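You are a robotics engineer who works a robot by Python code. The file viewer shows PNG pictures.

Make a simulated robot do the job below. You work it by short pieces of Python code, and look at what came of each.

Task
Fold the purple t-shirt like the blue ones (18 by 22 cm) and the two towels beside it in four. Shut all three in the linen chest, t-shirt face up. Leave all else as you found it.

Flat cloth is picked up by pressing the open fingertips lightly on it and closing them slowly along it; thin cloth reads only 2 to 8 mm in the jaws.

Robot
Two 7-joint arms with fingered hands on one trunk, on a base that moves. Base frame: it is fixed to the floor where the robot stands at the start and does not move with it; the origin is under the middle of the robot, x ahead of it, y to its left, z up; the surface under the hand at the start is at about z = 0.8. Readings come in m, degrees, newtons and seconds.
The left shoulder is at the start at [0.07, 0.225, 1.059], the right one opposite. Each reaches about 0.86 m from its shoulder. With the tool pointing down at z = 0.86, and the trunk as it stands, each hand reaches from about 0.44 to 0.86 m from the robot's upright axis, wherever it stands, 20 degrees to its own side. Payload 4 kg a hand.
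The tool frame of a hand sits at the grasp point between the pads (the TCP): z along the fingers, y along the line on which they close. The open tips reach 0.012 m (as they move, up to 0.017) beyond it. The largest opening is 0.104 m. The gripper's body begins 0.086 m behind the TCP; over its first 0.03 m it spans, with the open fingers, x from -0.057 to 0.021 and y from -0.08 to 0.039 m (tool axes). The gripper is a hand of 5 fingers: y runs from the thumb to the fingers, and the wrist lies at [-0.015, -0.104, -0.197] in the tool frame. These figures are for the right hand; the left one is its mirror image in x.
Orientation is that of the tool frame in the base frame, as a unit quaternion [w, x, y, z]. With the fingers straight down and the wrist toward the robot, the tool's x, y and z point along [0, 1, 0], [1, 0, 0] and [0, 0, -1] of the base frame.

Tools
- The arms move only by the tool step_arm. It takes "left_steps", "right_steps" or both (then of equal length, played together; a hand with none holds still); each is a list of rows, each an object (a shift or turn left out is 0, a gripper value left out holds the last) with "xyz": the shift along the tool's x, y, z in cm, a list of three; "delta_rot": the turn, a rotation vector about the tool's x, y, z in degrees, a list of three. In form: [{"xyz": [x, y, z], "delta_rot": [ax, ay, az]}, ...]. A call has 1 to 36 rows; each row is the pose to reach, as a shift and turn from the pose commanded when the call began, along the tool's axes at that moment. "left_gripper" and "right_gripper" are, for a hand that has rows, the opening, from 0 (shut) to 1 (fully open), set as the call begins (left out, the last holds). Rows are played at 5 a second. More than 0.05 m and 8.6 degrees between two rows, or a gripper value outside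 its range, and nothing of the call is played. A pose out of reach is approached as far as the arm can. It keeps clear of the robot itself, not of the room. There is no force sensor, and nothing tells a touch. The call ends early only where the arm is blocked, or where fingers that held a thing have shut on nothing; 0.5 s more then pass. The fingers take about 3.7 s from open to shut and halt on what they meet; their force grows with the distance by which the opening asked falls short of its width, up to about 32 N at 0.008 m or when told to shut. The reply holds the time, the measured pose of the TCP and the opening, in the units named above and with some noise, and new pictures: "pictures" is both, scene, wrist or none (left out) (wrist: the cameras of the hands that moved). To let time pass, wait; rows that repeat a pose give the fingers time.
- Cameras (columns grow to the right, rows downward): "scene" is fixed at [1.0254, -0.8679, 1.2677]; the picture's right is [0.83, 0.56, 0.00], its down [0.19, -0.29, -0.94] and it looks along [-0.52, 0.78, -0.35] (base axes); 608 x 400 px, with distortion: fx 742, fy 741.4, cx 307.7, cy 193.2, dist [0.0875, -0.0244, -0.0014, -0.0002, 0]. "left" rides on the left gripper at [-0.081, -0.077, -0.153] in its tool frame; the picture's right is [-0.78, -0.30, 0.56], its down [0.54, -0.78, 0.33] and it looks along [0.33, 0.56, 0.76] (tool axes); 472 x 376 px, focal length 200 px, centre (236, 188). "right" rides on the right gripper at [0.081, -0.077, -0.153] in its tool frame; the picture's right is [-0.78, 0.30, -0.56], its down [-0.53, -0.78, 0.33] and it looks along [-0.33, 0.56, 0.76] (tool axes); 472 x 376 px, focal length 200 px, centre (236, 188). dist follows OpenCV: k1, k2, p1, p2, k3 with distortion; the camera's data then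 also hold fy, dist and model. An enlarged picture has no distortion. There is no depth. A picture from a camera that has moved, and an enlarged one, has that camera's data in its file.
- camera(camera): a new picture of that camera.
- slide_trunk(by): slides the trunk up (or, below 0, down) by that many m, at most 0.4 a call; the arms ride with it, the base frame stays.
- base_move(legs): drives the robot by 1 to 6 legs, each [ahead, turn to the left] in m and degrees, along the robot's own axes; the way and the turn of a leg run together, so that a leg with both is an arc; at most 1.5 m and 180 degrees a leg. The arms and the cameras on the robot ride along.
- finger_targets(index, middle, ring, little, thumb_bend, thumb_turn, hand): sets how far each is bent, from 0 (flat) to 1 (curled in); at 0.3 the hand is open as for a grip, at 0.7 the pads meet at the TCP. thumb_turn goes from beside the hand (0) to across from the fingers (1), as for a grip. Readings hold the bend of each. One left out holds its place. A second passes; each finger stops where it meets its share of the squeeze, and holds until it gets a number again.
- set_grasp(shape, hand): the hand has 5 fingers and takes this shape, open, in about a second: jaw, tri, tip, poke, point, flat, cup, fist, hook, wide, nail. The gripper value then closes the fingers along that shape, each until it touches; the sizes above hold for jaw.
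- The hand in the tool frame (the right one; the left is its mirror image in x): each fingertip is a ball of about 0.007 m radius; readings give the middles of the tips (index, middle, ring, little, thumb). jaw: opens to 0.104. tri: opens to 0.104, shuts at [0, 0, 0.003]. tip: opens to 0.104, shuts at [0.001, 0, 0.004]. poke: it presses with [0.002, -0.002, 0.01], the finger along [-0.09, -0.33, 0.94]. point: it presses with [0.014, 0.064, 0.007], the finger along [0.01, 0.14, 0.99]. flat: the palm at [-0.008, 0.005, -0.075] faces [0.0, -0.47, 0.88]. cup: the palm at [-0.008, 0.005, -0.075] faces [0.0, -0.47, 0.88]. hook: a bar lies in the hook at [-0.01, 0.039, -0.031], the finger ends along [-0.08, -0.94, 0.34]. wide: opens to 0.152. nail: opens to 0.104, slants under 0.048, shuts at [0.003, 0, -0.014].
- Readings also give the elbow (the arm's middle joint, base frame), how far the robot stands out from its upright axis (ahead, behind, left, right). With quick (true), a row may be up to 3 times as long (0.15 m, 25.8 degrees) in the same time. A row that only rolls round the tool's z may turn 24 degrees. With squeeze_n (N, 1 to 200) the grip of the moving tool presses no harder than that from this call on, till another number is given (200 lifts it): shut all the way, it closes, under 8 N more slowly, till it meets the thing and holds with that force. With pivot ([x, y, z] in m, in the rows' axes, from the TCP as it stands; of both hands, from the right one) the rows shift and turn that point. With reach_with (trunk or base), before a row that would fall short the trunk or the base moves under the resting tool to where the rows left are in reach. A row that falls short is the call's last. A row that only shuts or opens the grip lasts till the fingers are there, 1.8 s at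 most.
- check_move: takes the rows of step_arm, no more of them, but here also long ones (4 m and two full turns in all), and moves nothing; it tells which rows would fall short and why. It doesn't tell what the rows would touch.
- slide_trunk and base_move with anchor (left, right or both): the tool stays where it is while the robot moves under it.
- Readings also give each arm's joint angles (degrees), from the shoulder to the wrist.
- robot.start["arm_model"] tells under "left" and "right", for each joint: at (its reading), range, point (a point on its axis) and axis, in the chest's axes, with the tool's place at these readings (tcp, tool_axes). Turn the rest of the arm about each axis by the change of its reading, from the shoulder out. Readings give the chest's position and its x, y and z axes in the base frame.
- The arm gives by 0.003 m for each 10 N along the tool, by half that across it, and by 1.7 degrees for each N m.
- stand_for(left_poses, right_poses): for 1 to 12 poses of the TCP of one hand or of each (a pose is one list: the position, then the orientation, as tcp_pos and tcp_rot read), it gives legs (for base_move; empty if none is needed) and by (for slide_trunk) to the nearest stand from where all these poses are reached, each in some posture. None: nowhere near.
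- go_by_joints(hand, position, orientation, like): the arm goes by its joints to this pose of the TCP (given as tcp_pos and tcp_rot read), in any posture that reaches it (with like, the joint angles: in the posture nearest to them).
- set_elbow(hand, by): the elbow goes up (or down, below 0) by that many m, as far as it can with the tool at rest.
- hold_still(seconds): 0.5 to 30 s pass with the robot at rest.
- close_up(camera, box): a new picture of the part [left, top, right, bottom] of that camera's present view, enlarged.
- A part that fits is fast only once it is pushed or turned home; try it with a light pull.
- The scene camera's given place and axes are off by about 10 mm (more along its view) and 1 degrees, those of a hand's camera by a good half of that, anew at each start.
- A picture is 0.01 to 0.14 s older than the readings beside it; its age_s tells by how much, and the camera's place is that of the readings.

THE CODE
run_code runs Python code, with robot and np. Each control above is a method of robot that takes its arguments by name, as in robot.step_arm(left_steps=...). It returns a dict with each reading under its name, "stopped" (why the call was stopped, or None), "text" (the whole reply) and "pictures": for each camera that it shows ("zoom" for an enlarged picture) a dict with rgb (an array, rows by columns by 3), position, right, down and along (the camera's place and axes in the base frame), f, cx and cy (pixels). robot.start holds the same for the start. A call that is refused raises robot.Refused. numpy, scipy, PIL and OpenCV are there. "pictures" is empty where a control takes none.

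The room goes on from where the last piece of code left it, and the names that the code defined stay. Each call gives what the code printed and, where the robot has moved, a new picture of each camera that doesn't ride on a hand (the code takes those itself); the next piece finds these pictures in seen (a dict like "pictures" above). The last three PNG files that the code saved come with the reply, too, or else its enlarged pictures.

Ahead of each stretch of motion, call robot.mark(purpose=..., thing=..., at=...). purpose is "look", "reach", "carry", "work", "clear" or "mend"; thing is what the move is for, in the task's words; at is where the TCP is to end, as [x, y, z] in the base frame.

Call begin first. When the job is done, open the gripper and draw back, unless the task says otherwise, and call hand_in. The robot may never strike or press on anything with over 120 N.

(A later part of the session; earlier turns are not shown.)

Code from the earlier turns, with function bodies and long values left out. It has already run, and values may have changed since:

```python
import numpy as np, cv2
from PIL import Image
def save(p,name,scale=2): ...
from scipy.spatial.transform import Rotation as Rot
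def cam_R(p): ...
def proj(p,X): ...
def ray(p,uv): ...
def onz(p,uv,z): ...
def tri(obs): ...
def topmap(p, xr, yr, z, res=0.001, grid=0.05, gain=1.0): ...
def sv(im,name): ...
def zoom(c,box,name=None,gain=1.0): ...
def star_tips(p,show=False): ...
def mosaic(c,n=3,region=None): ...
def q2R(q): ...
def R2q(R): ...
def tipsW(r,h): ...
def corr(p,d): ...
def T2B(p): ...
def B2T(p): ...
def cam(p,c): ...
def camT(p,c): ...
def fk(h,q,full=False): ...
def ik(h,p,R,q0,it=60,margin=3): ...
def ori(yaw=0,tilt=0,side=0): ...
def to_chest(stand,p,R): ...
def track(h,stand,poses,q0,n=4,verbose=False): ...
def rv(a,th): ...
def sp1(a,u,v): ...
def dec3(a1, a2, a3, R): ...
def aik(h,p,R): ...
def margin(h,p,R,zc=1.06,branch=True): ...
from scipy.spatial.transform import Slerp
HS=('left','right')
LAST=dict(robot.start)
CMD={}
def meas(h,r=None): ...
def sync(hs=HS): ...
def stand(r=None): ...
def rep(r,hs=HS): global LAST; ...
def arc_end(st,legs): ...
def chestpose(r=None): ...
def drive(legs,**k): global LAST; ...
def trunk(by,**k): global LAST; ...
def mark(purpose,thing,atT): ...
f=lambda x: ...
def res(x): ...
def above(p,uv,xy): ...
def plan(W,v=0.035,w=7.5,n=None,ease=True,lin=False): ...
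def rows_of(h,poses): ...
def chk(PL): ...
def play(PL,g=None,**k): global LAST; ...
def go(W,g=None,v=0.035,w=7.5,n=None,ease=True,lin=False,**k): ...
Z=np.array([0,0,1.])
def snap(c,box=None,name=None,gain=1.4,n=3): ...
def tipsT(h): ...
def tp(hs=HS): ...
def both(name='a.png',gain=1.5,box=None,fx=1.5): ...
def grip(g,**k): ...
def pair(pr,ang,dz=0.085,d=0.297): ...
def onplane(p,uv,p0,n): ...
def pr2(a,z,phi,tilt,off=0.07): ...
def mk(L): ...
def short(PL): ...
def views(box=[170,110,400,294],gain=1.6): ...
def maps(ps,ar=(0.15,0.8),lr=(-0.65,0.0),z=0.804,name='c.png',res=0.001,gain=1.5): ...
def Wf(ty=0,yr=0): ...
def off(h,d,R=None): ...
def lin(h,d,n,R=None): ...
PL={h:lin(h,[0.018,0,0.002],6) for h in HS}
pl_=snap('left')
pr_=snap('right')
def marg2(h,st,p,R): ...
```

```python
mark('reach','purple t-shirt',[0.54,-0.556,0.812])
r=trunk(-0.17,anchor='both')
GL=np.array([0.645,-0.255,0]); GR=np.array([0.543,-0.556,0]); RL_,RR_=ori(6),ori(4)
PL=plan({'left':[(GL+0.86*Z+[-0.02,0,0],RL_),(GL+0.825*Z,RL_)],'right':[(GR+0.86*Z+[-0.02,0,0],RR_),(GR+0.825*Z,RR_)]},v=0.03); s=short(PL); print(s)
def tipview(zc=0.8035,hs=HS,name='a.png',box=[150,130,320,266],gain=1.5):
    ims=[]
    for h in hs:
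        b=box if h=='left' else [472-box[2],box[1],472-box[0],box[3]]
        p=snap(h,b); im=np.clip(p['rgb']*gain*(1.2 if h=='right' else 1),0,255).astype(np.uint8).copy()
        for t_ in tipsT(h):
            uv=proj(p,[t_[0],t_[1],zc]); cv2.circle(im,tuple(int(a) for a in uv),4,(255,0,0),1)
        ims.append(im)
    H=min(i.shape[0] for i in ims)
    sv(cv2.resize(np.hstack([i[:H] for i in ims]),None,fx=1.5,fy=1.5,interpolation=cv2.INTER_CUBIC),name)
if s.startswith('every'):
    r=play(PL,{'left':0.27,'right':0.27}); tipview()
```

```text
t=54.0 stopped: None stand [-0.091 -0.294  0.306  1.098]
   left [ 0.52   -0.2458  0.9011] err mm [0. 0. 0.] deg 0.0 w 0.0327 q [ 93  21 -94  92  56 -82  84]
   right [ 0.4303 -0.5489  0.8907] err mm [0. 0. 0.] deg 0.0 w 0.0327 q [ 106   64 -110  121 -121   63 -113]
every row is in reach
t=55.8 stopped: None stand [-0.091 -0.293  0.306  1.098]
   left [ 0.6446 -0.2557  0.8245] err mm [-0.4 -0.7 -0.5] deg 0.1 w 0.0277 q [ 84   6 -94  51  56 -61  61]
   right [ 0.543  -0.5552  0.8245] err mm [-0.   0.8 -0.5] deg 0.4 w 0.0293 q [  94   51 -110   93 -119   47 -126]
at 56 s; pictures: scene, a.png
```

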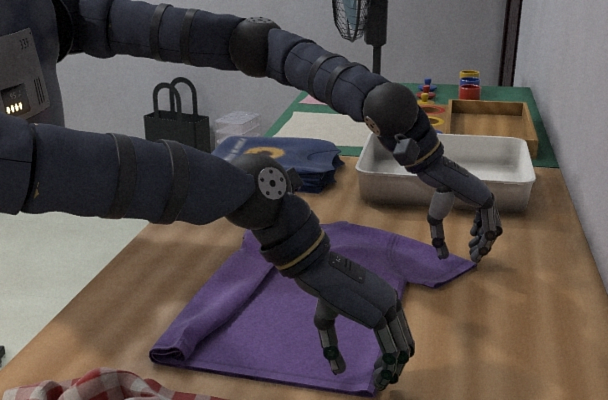

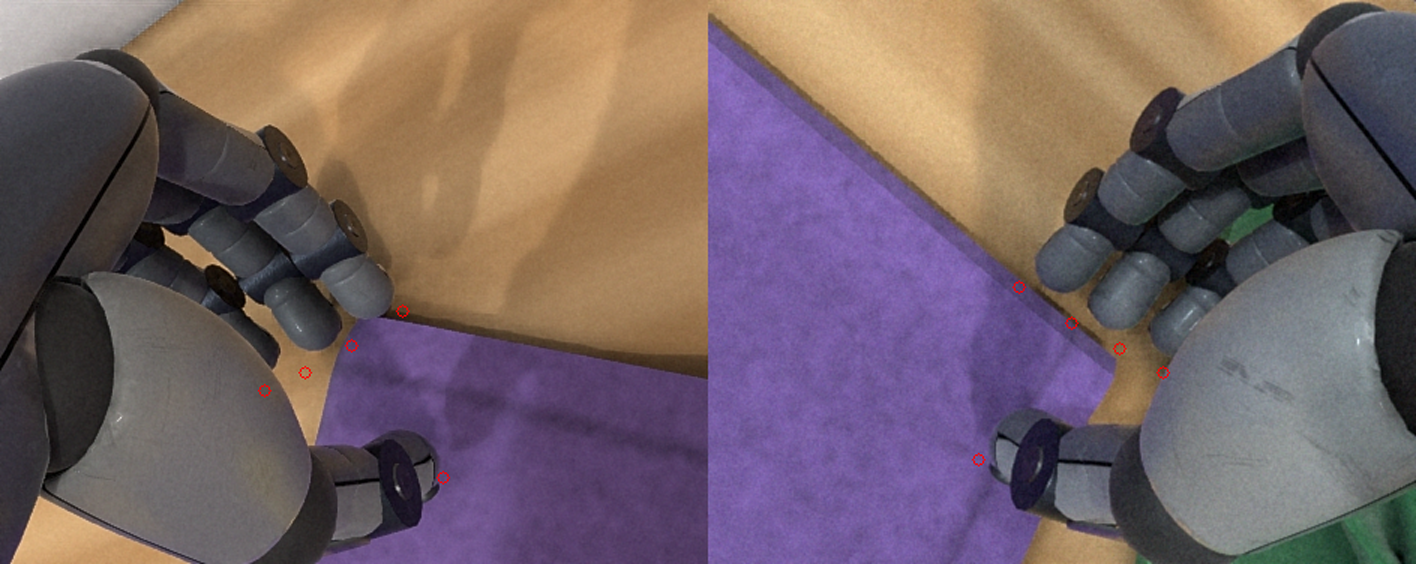

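```python
GL=GL+[-0.004,0.001,0]; GR=GR+[-0.002,0,0]
r=go({'left':[(GL+0.8115*Z,RL_)],'right':[(GR+0.8115*Z,RR_)]},v=0.008)
mark('work','purple t-shirt',[0.44,-0.55,0.83])
r=grip({'left':0,'right':0}); tp()
r=go({'left':[([0.625,-0.253,0.875],ori(6,5))],'right':[([0.535,-0.555,0.845],ori(6,5))]},v=0.02)
both(box=[130,100,380,300]); ps_=snap('scene',None,'b.png',1.3)
```

```text
t=56.7 stopped: None stand [-0.092 -0.293  0.306  1.099]
   left [ 0.6402 -0.2552  0.8133] err mm [-0.8 -1.2  1.8] deg 0.2 w 0.0277 q [ 83   7 -94  52  55 -60  62]
   right [ 0.5408 -0.5552  0.8134] err mm [-0.2  0.8  1.9] deg 0.5 w 0.0293 q [  93   51 -110   93 -120   46 -125]
t=59.1 stopped: None stand [-0.092 -0.293  0.311  1.098]
   left [ 0.6397 -0.255   0.8141] err mm [-1.3 -1.   2.6] deg 0.2 w 0.0 q [ 83   7 -94  52  55 -61  62]
   right [ 0.541  -0.555   0.8143] err mm [0.  1.  2.8] deg 0.6 w 0.0 q [  93   51 -110   93 -120   46 -125]
     left tips z [0.8101 0.8095 0.8143 0.826  0.8096] y [ 0.0015  0.004  -0.0003  0.0019 -0.0039] [0.7, 0.7, 0.72, 0.72, 0.7, 1.0]
     right tips z [0.8094 0.8099 0.8133 0.8267 0.8102] y [ 0.0062  0.004  -0.0003  0.0021 -0.0078] [0.68, 0.7, 0.72, 0.72, 0.7, 1.0]
t=60.6 stopped: None stand [-0.091 -0.293  0.306  1.099]
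   left [ 0.6242 -0.253   0.8741] err mm [-0.8  0.  -0.9] deg 0.2 w 0.0 q [ 88  13 -94  67  52 -66  70]
   right [ 0.5352 -0.554   0.8447] err mm [ 0.2  1.  -0.3] deg 0.1 w 0.0 q [  96   55 -110   99 -124   45 -123]
at 61 s; pictures: scene, a.png, b.png
```

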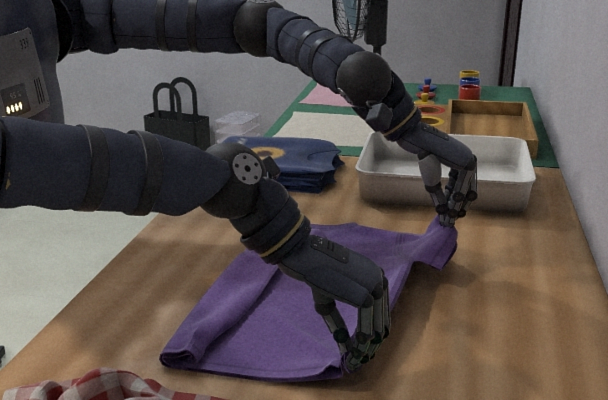

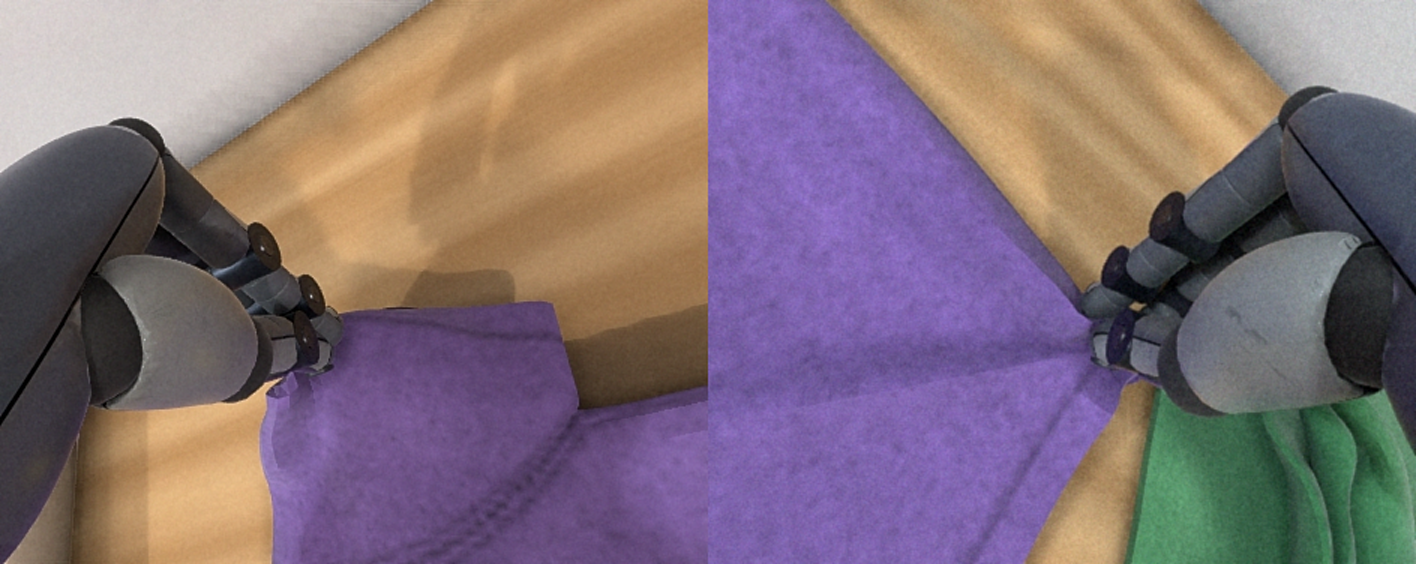

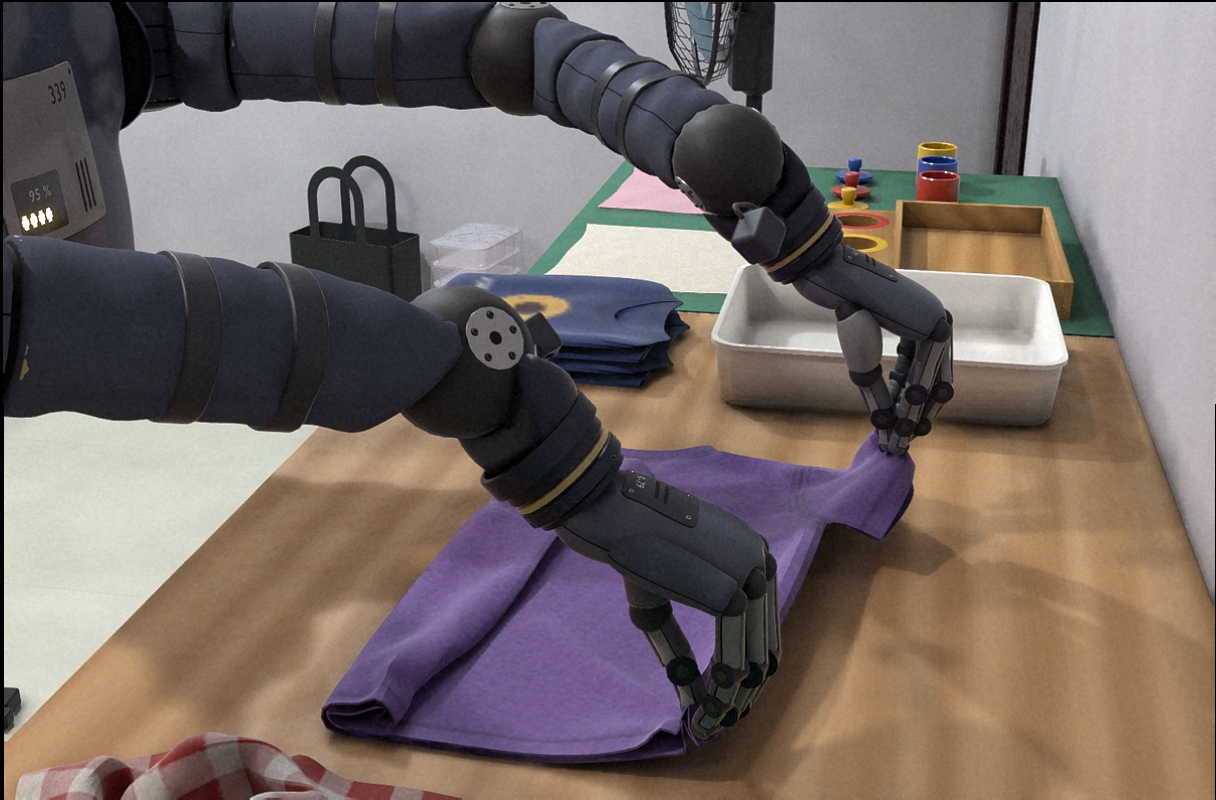

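```python
print([onz(ps_,uv,0.810).round(3) for uv in [(322,712),(400,605),(470,520)]])
W={'left':[([0.575,-0.251,0.915],ori(5,12)),([0.515,-0.248,0.927],ori(5,20)),([0.455,-0.245,0.90],ori(4,26)),([0.415,-0.243,0.845],ori(4,30))],
   'right':[([0.522,-0.554,0.855],ori(9,10)),([0.505,-0.553,0.858],ori(13,17)),([0.488,-0.552,0.852],ori(17,24)),([0.473,-0.551,0.838],ori(20,30))]}
PL=plan(W,v=0.02,w=5); s=short(PL); print(len(PL['left']),s)
if s.startswith('every'):
    r=play(PL); ps_=snap('scene',None,'b.png',1.3); pl_=snap('left'); pr_=snap('right'); maps([pr_,pl_],z=0.81); views()
```

```text
[array([ 0.321, -0.559,  0.81 ]), array([ 0.325, -0.437,  0.81 ]), array([ 0.335, -0.312,  0.81 ])]
15 every row is in reach
t=65.2 stopped: None stand [-0.091 -0.293  0.306  1.099]
   left [ 0.4157 -0.2426  0.844 ] err mm [ 0.7  0.4 -1. ] deg 0.3 w 0.0 q [  83   24 -112  125    8 -100  112]
   right [ 0.4731 -0.5508  0.8376] err mm [ 0.1  0.2 -0.4] deg 0.3 w 0.0 q [  34   70  -52  117 -164   27 -123]
at 65 s; pictures: scene, b.png, c.png, a.png
```

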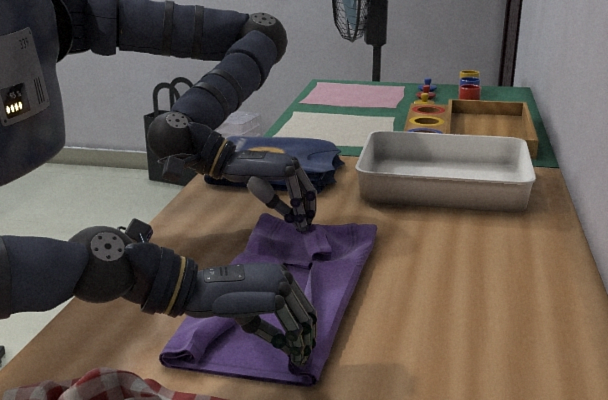

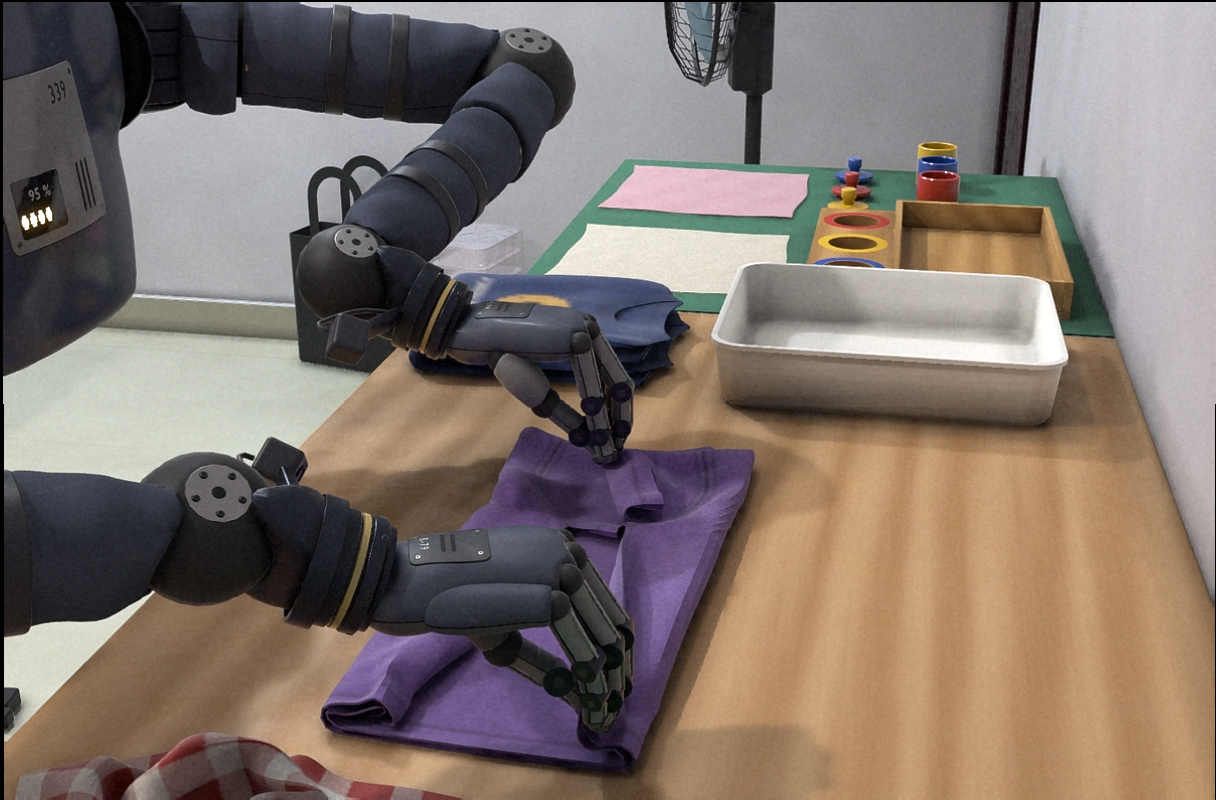

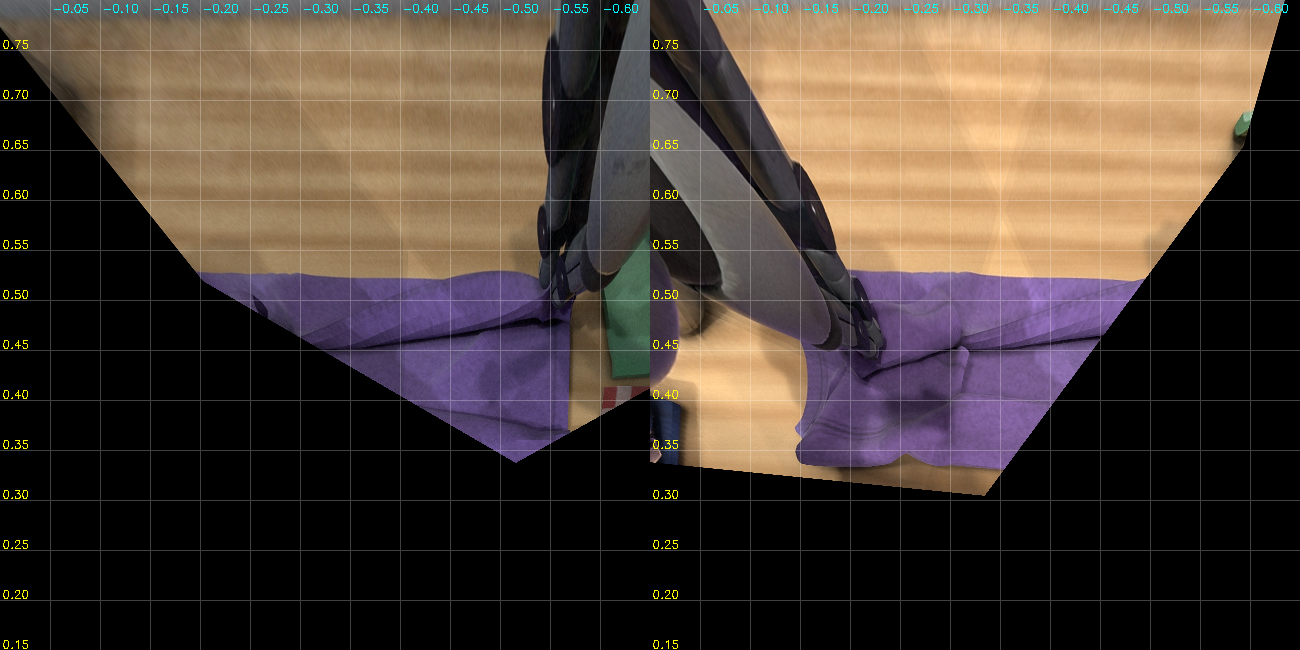

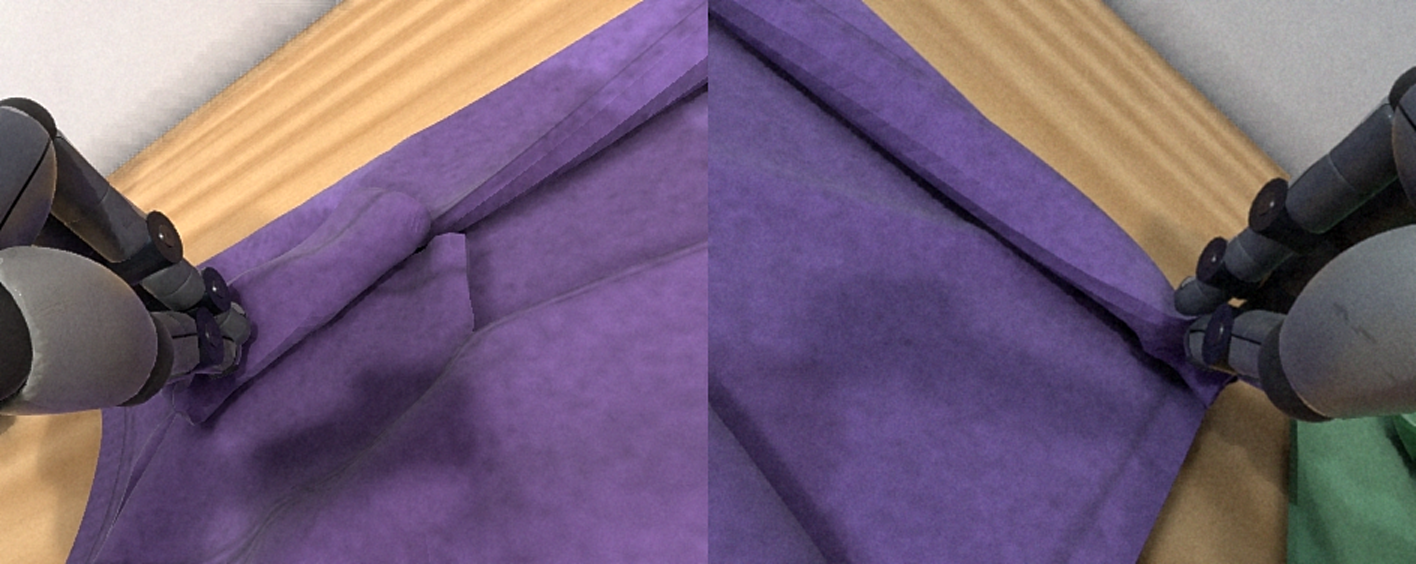

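```python
print('near',[onz(ps_,uv,0.810).round(3) for uv in [(322,712),(497,488),(520,435)]])
print('far',[onz(ps_,uv,0.810).round(3) for uv in [(633,757),(670,660),(722,545),(753,455)]])
p=snap('scene',[230,190,410,400],'b.png',1.7); 
im=Image.open('b.png'); im.resize((im.width*2,im.height*2),Image.LANCZOS).save('b.png')
print(LAST['right_elbow'],B2T(LAST['right_elbow']))
```

```text
near [array([ 0.321, -0.559,  0.81 ]), array([ 0.339, -0.257,  0.81 ]), array([ 0.331, -0.156,  0.81 ])]
far [array([ 0.497, -0.567,  0.81 ]), array([ 0.502, -0.468,  0.81 ]), array([ 0.513, -0.316,  0.81 ]), array([ 0.518, -0.16 ,  0.81 ])]
[0.371, -0.738, 1.002] [ 0.06177664 -0.82369208  1.002     ]
at 65 s; pictures: b.png
```

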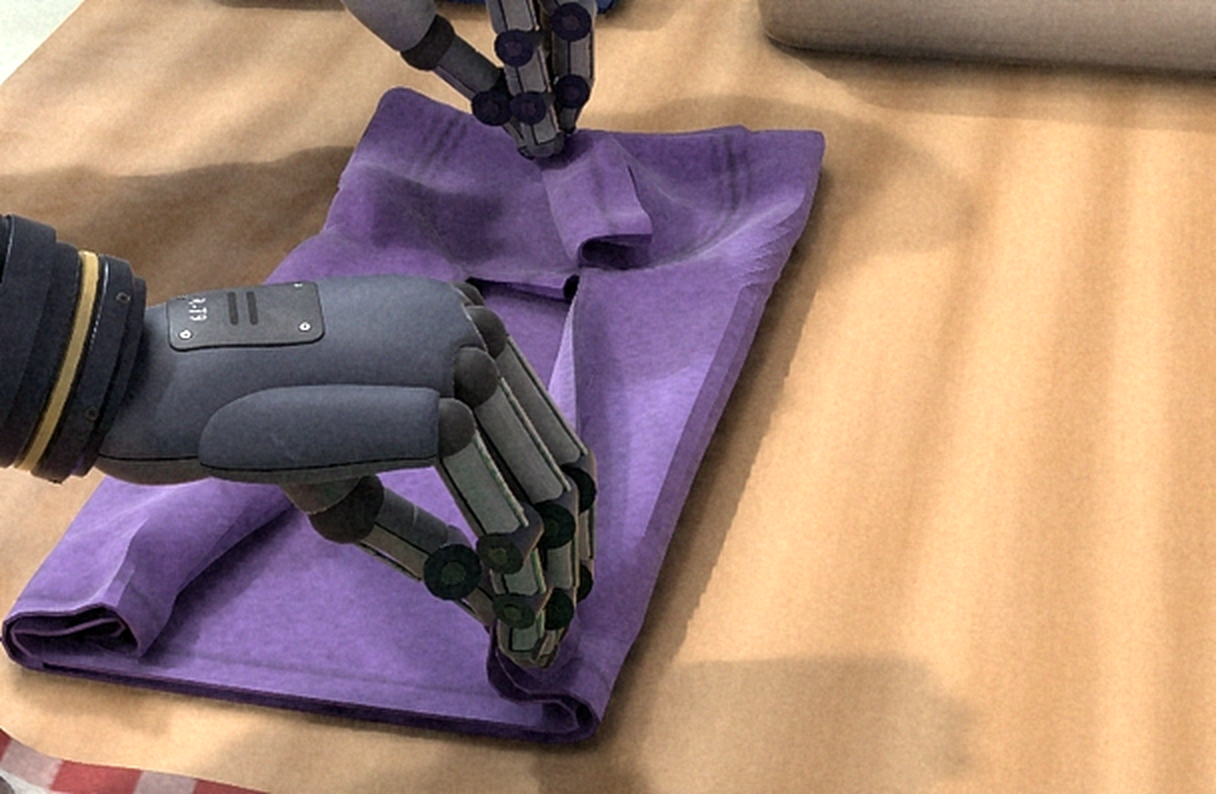

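```python
r=go({'left':[off('left',[-0.012,0,-0.003])],'right':[off('right',[-0.002,0,0],ori(22,26))]},n=2)
mark('clear','purple t-shirt',[0.41,-0.55,0.88])
W={'left':[([0.395,-0.243,0.838],ori(4,24)),([0.36,-0.241,0.836],ori(4,10)),([0.335,-0.24,0.838],ori(4,5)),([0.33,-0.235,0.89],ori(0,0))],
   'right':[([0.465,-0.551,0.835],ori(22,20)),([0.44,-0.55,0.831],ori(22,10)),([0.415,-0.549,0.829],ori(22,5)),([0.41,-0.545,0.88],ori(24,0))]}
PL=plan(W,v=0.012,w=3); s=short(PL); print(len(PL['left']),s)
if s.startswith('every'):
    r=play(PL,{'left':0.2,'right':0.2}); ps_=snap('scene',None,'c.png',1.3)
    p=snap('scene',[130,190,410,400],'b.png',1.7); im=Image.open('b.png'); im.resize((im.width*2,im.height*2),Image.LANCZOS).save('b.png')
```

```text
t=66.0 stopped: None stand [-0.091 -0.293  0.311  1.099]
   left [ 0.4035 -0.2427  0.8405] err mm [ 0.5  0.3 -1.5] deg 0.3 w 0.0 q [  82   24 -112  127    7 -102  113]
   right [ 0.4707 -0.5505  0.8377] err mm [-0.3  0.5 -0.3] deg 0.3 w 0.0 q [  41   71  -58  116 -152   27 -131]
15 every row is in reach
t=69.5 stopped: None stand [-0.091 -0.293  0.306  1.099]
   left [ 0.3306 -0.234   0.8893] err mm [ 0.6  1.  -0.7] deg 0.6 w 0.0213 q [ 89  32 -92 134  51 -96 100]
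   right [ 0.4103 -0.5446  0.8797] err mm [ 0.3  0.4 -0.3] deg 0.5 w 0.0217 q [  61   70  -61  121 -114   63 -152]
at 69 s; pictures: scene, c.png, b.png
```

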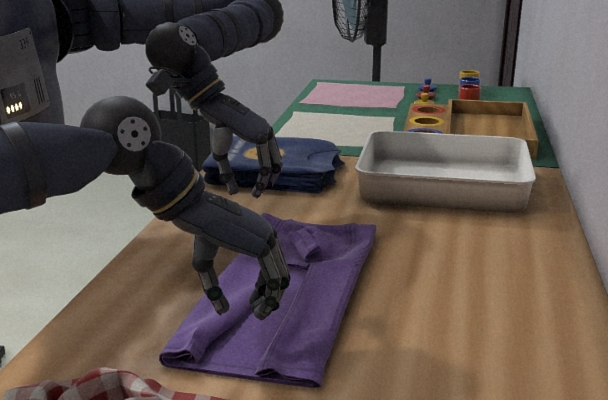

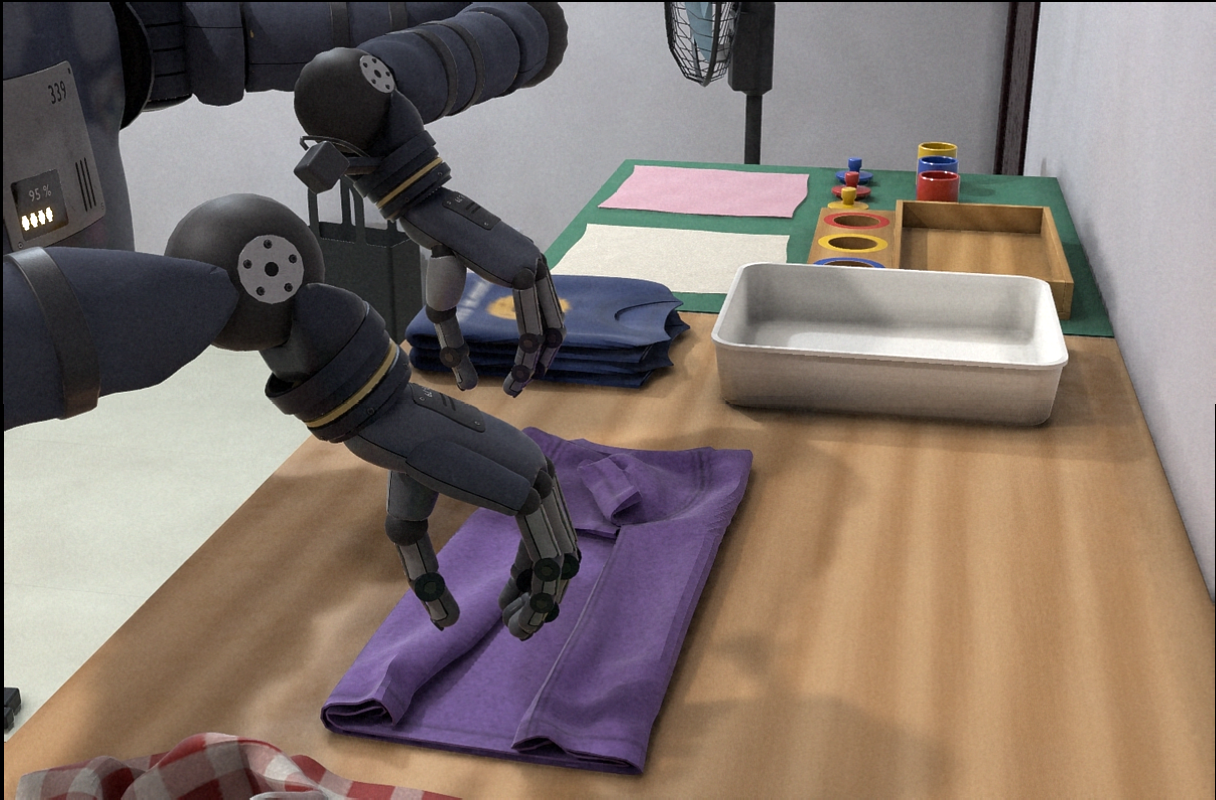

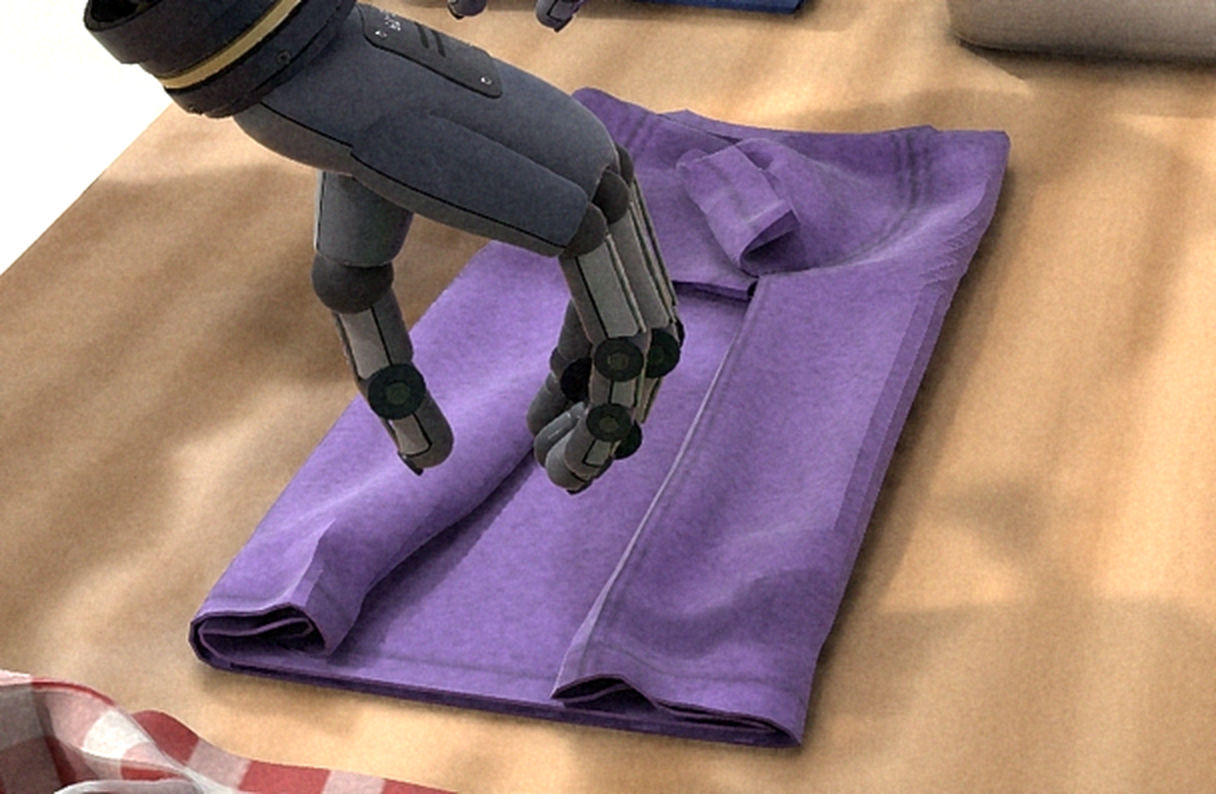

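```python
pl_=snap('left'); pr_=snap('right'); maps([pr_,pl_],ar=(0.25,0.6),lr=(-0.62,-0.08),z=0.812,res=0.0008)
sv(np.clip(pl_['rgb'][300:1000,550:1400]*1.5,0,255).astype(np.uint8),'a.png')
```

```text
at 69 s; pictures: c.png, a.png
```

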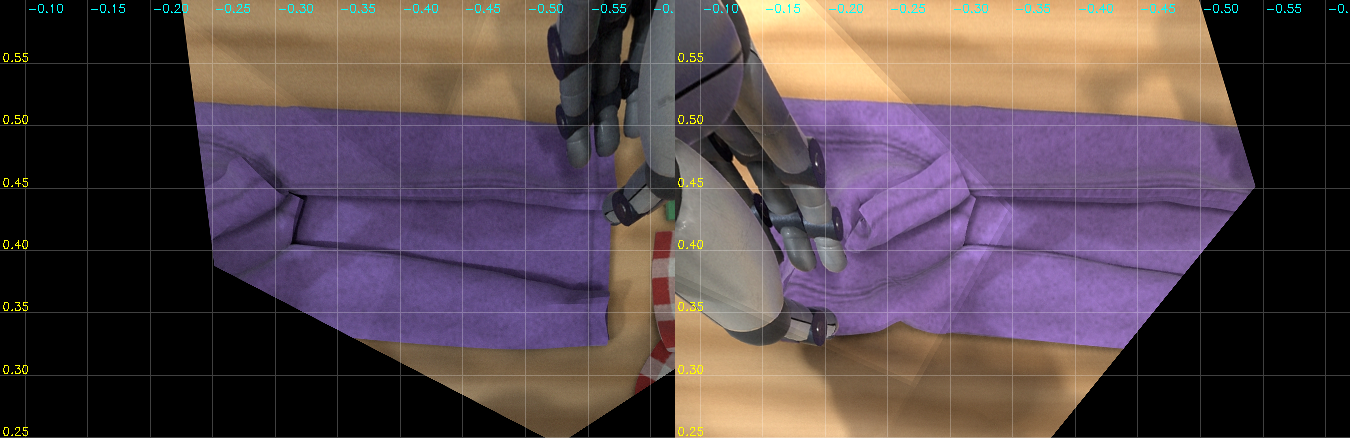

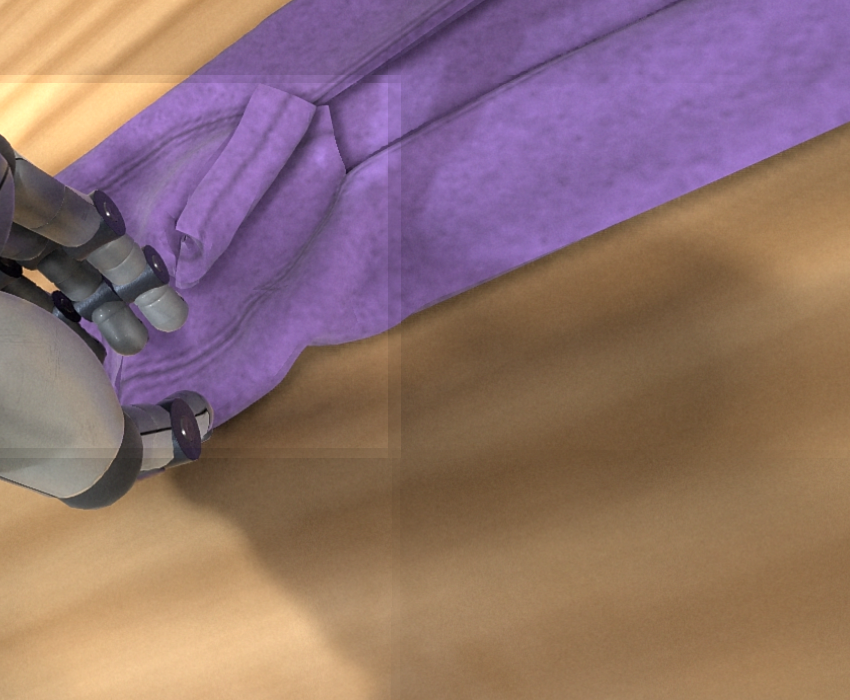

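```python
print(tri([(pl_,(810,385)),(ps_,(638,492))]))
print(tri([(pl_,(727,531)),(ps_,(609,456))]))
print(tri([(pl_,(897,473)),(ps_,(563,526))]))
print(tri([(pl_,(878,406)),(ps_,(617,533))]))
zl_=snap('left',[215,105,315,215]); zs_=snap('scene',[250,205,390,285])
sv(cv2.resize(np.clip(zl_['rgb']*1.5,0,255).astype(np.uint8),None,fx=2,fy=2,interpolation=cv2.INTER_CUBIC),'a.png')
sv(cv2.resize(np.clip(zs_['rgb']*1.7,0,255).astype(np.uint8),None,fx=2,fy=2,interpolation=cv2.INTER_CUBIC),'b.png')
```

```text
(array([ 0.45270699, -0.30073338,  0.83748128]), [0.000315911565391073, 0.00031591156539085386])
(array([ 0.41766441, -0.23296602,  0.83099445]), [0.0014562223986649397, 0.0014562223986650503])
(array([ 0.40238164, -0.31090177,  0.81196384]), [0.0011310248027468278, 0.00113102480274681])
(array([ 0.44072678, -0.31965795,  0.81326573]), [0.0008524629008002793, 0.0008524629008004024])
at 69 s; pictures: a.png, b.png
```

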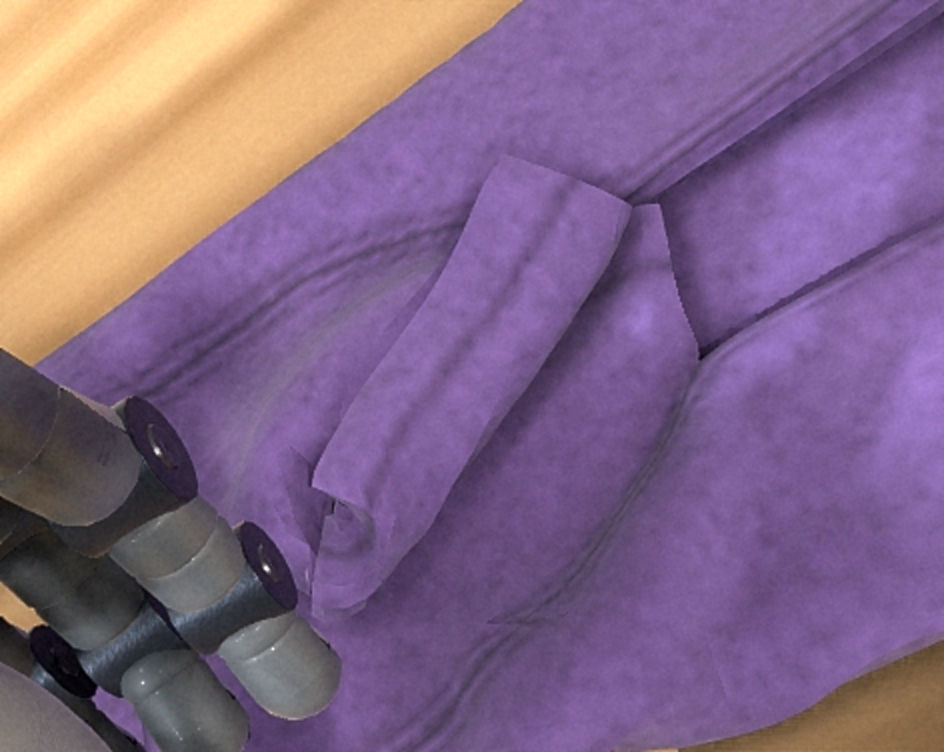

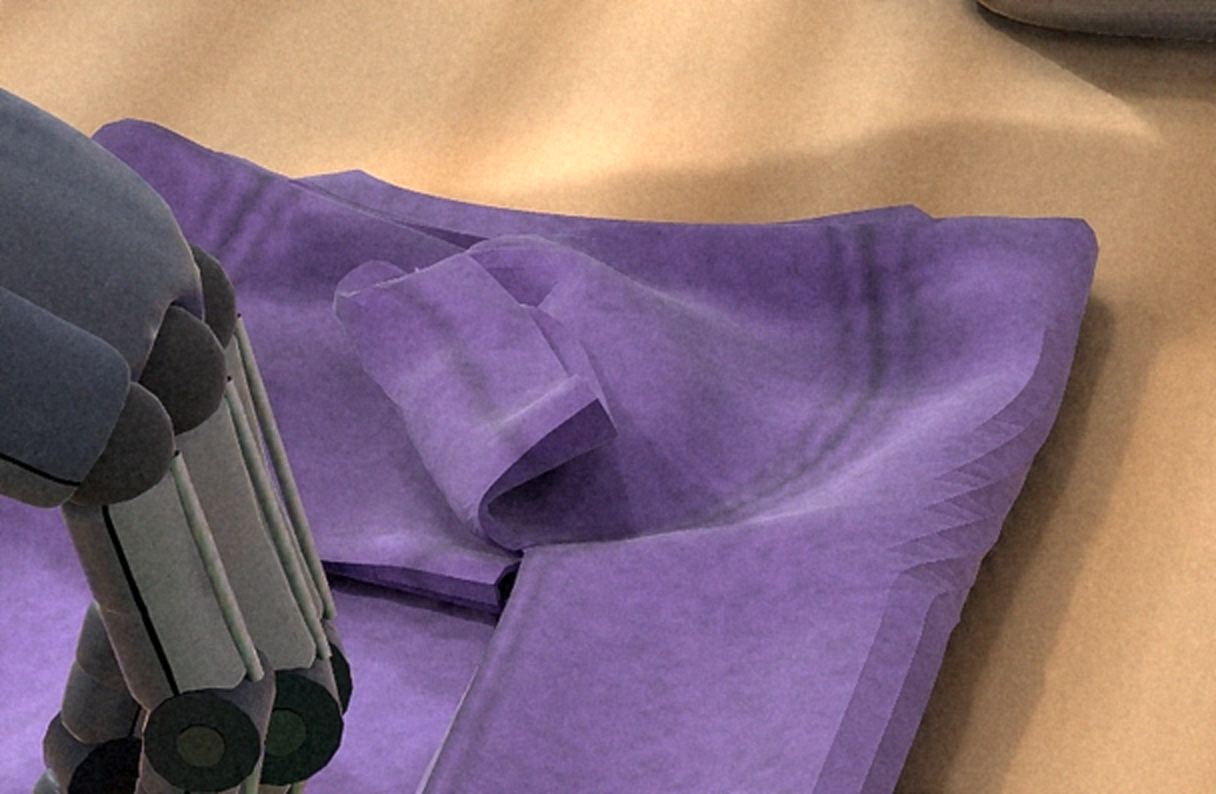

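```python
d=np.array([-0.89,-0.46,0]); c=np.array([0.437,-0.275,0]); R_=ori(24)
W={'left':[(c-0.02*d+0.875*Z,R_),(c-0.04*d+0.85*Z,R_),(c-0.034*d+0.833*Z,R_),(c+0.02*d+0.833*Z,R_),(c+0.062*d+0.832*Z,R_),(c+0.07*d+0.88*Z+[0,0.02,0],ori(10))]}
PL=plan(W,v=0.018,w=5); s=short(PL); print(len(PL['left']),s)
if s.startswith('every'):
    mark('mend','purple t-shirt',W['left'][-2][0])
    r=play(PL,{'left':0.03}); zs_=snap('scene',[220,190,400,300])
    sv(cv2.resize(np.clip(zs_['rgb']*1.7,0,255).astype(np.uint8),None,fx=2,fy=2,interpolation=cv2.INTER_CUBIC),'b.png')
```

```text
21 every row is in reach
t=74.1 stopped: None stand [-0.091 -0.294  0.306  1.099]
   left [ 0.3743 -0.2866  0.879 ] err mm [-0.4  0.6 -1. ] deg 0.6 w 0.0027 q [  87   19  -92  118   51 -100  106]
at 74 s; pictures: scene, b.png
```

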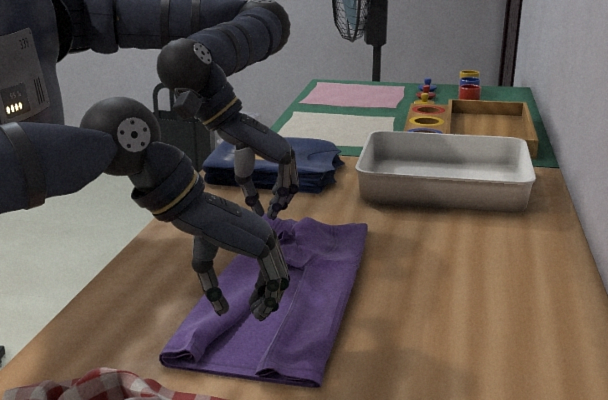

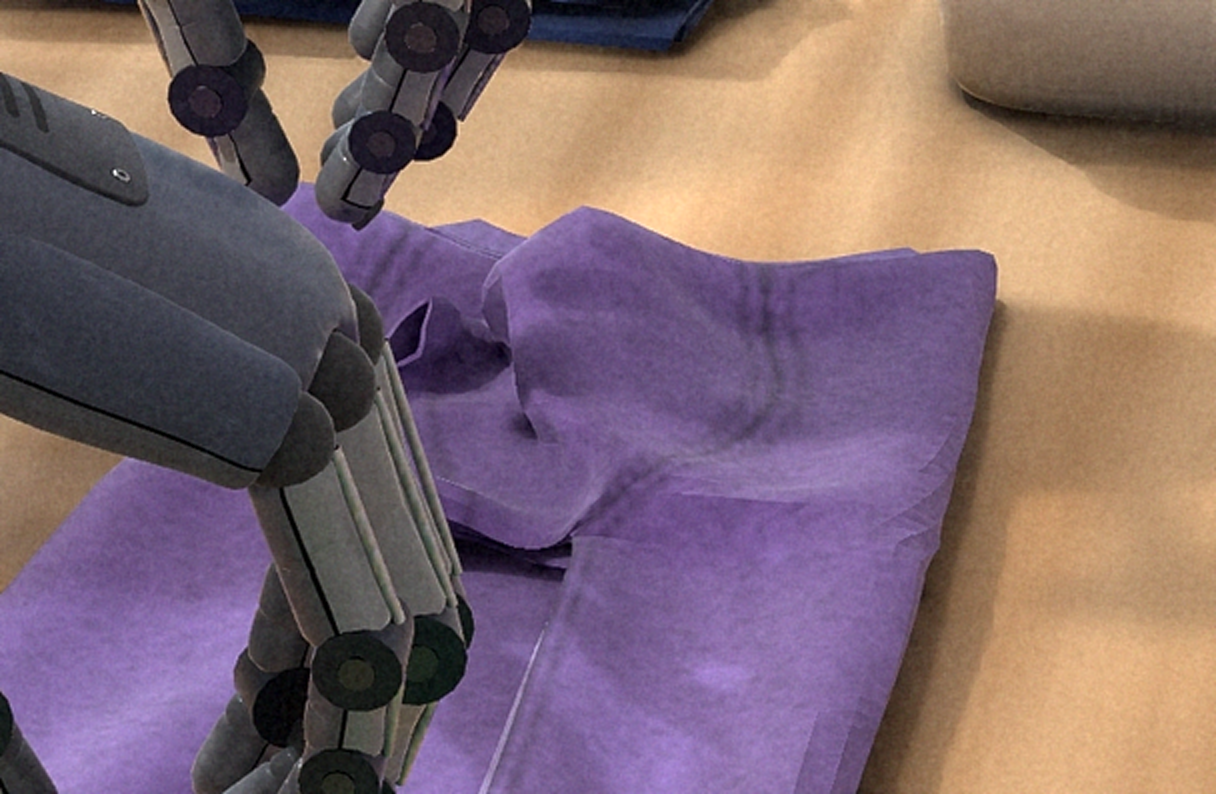

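```python
ps_=snap('scene'); pl_=snap('left'); pr_=snap('right')
sv(np.clip(pl_['rgb'][300:1100,300:1200]*1.5,0,255).astype(np.uint8),'a.png')
zr_=snap('right',[0,20,130,124]); sv(cv2.resize(np.clip(zr_['rgb']*1.8,0,255).astype(np.uint8),None,fx=2,fy=2,interpolation=cv2.INTER_CUBIC),'b.png')
maps([ps_,pr_],ar=(0.25,0.6),lr=(-0.62,-0.08),z=0.812,res=0.0008)
```

```text
at 74 s; pictures: a.png, b.png, c.png
```

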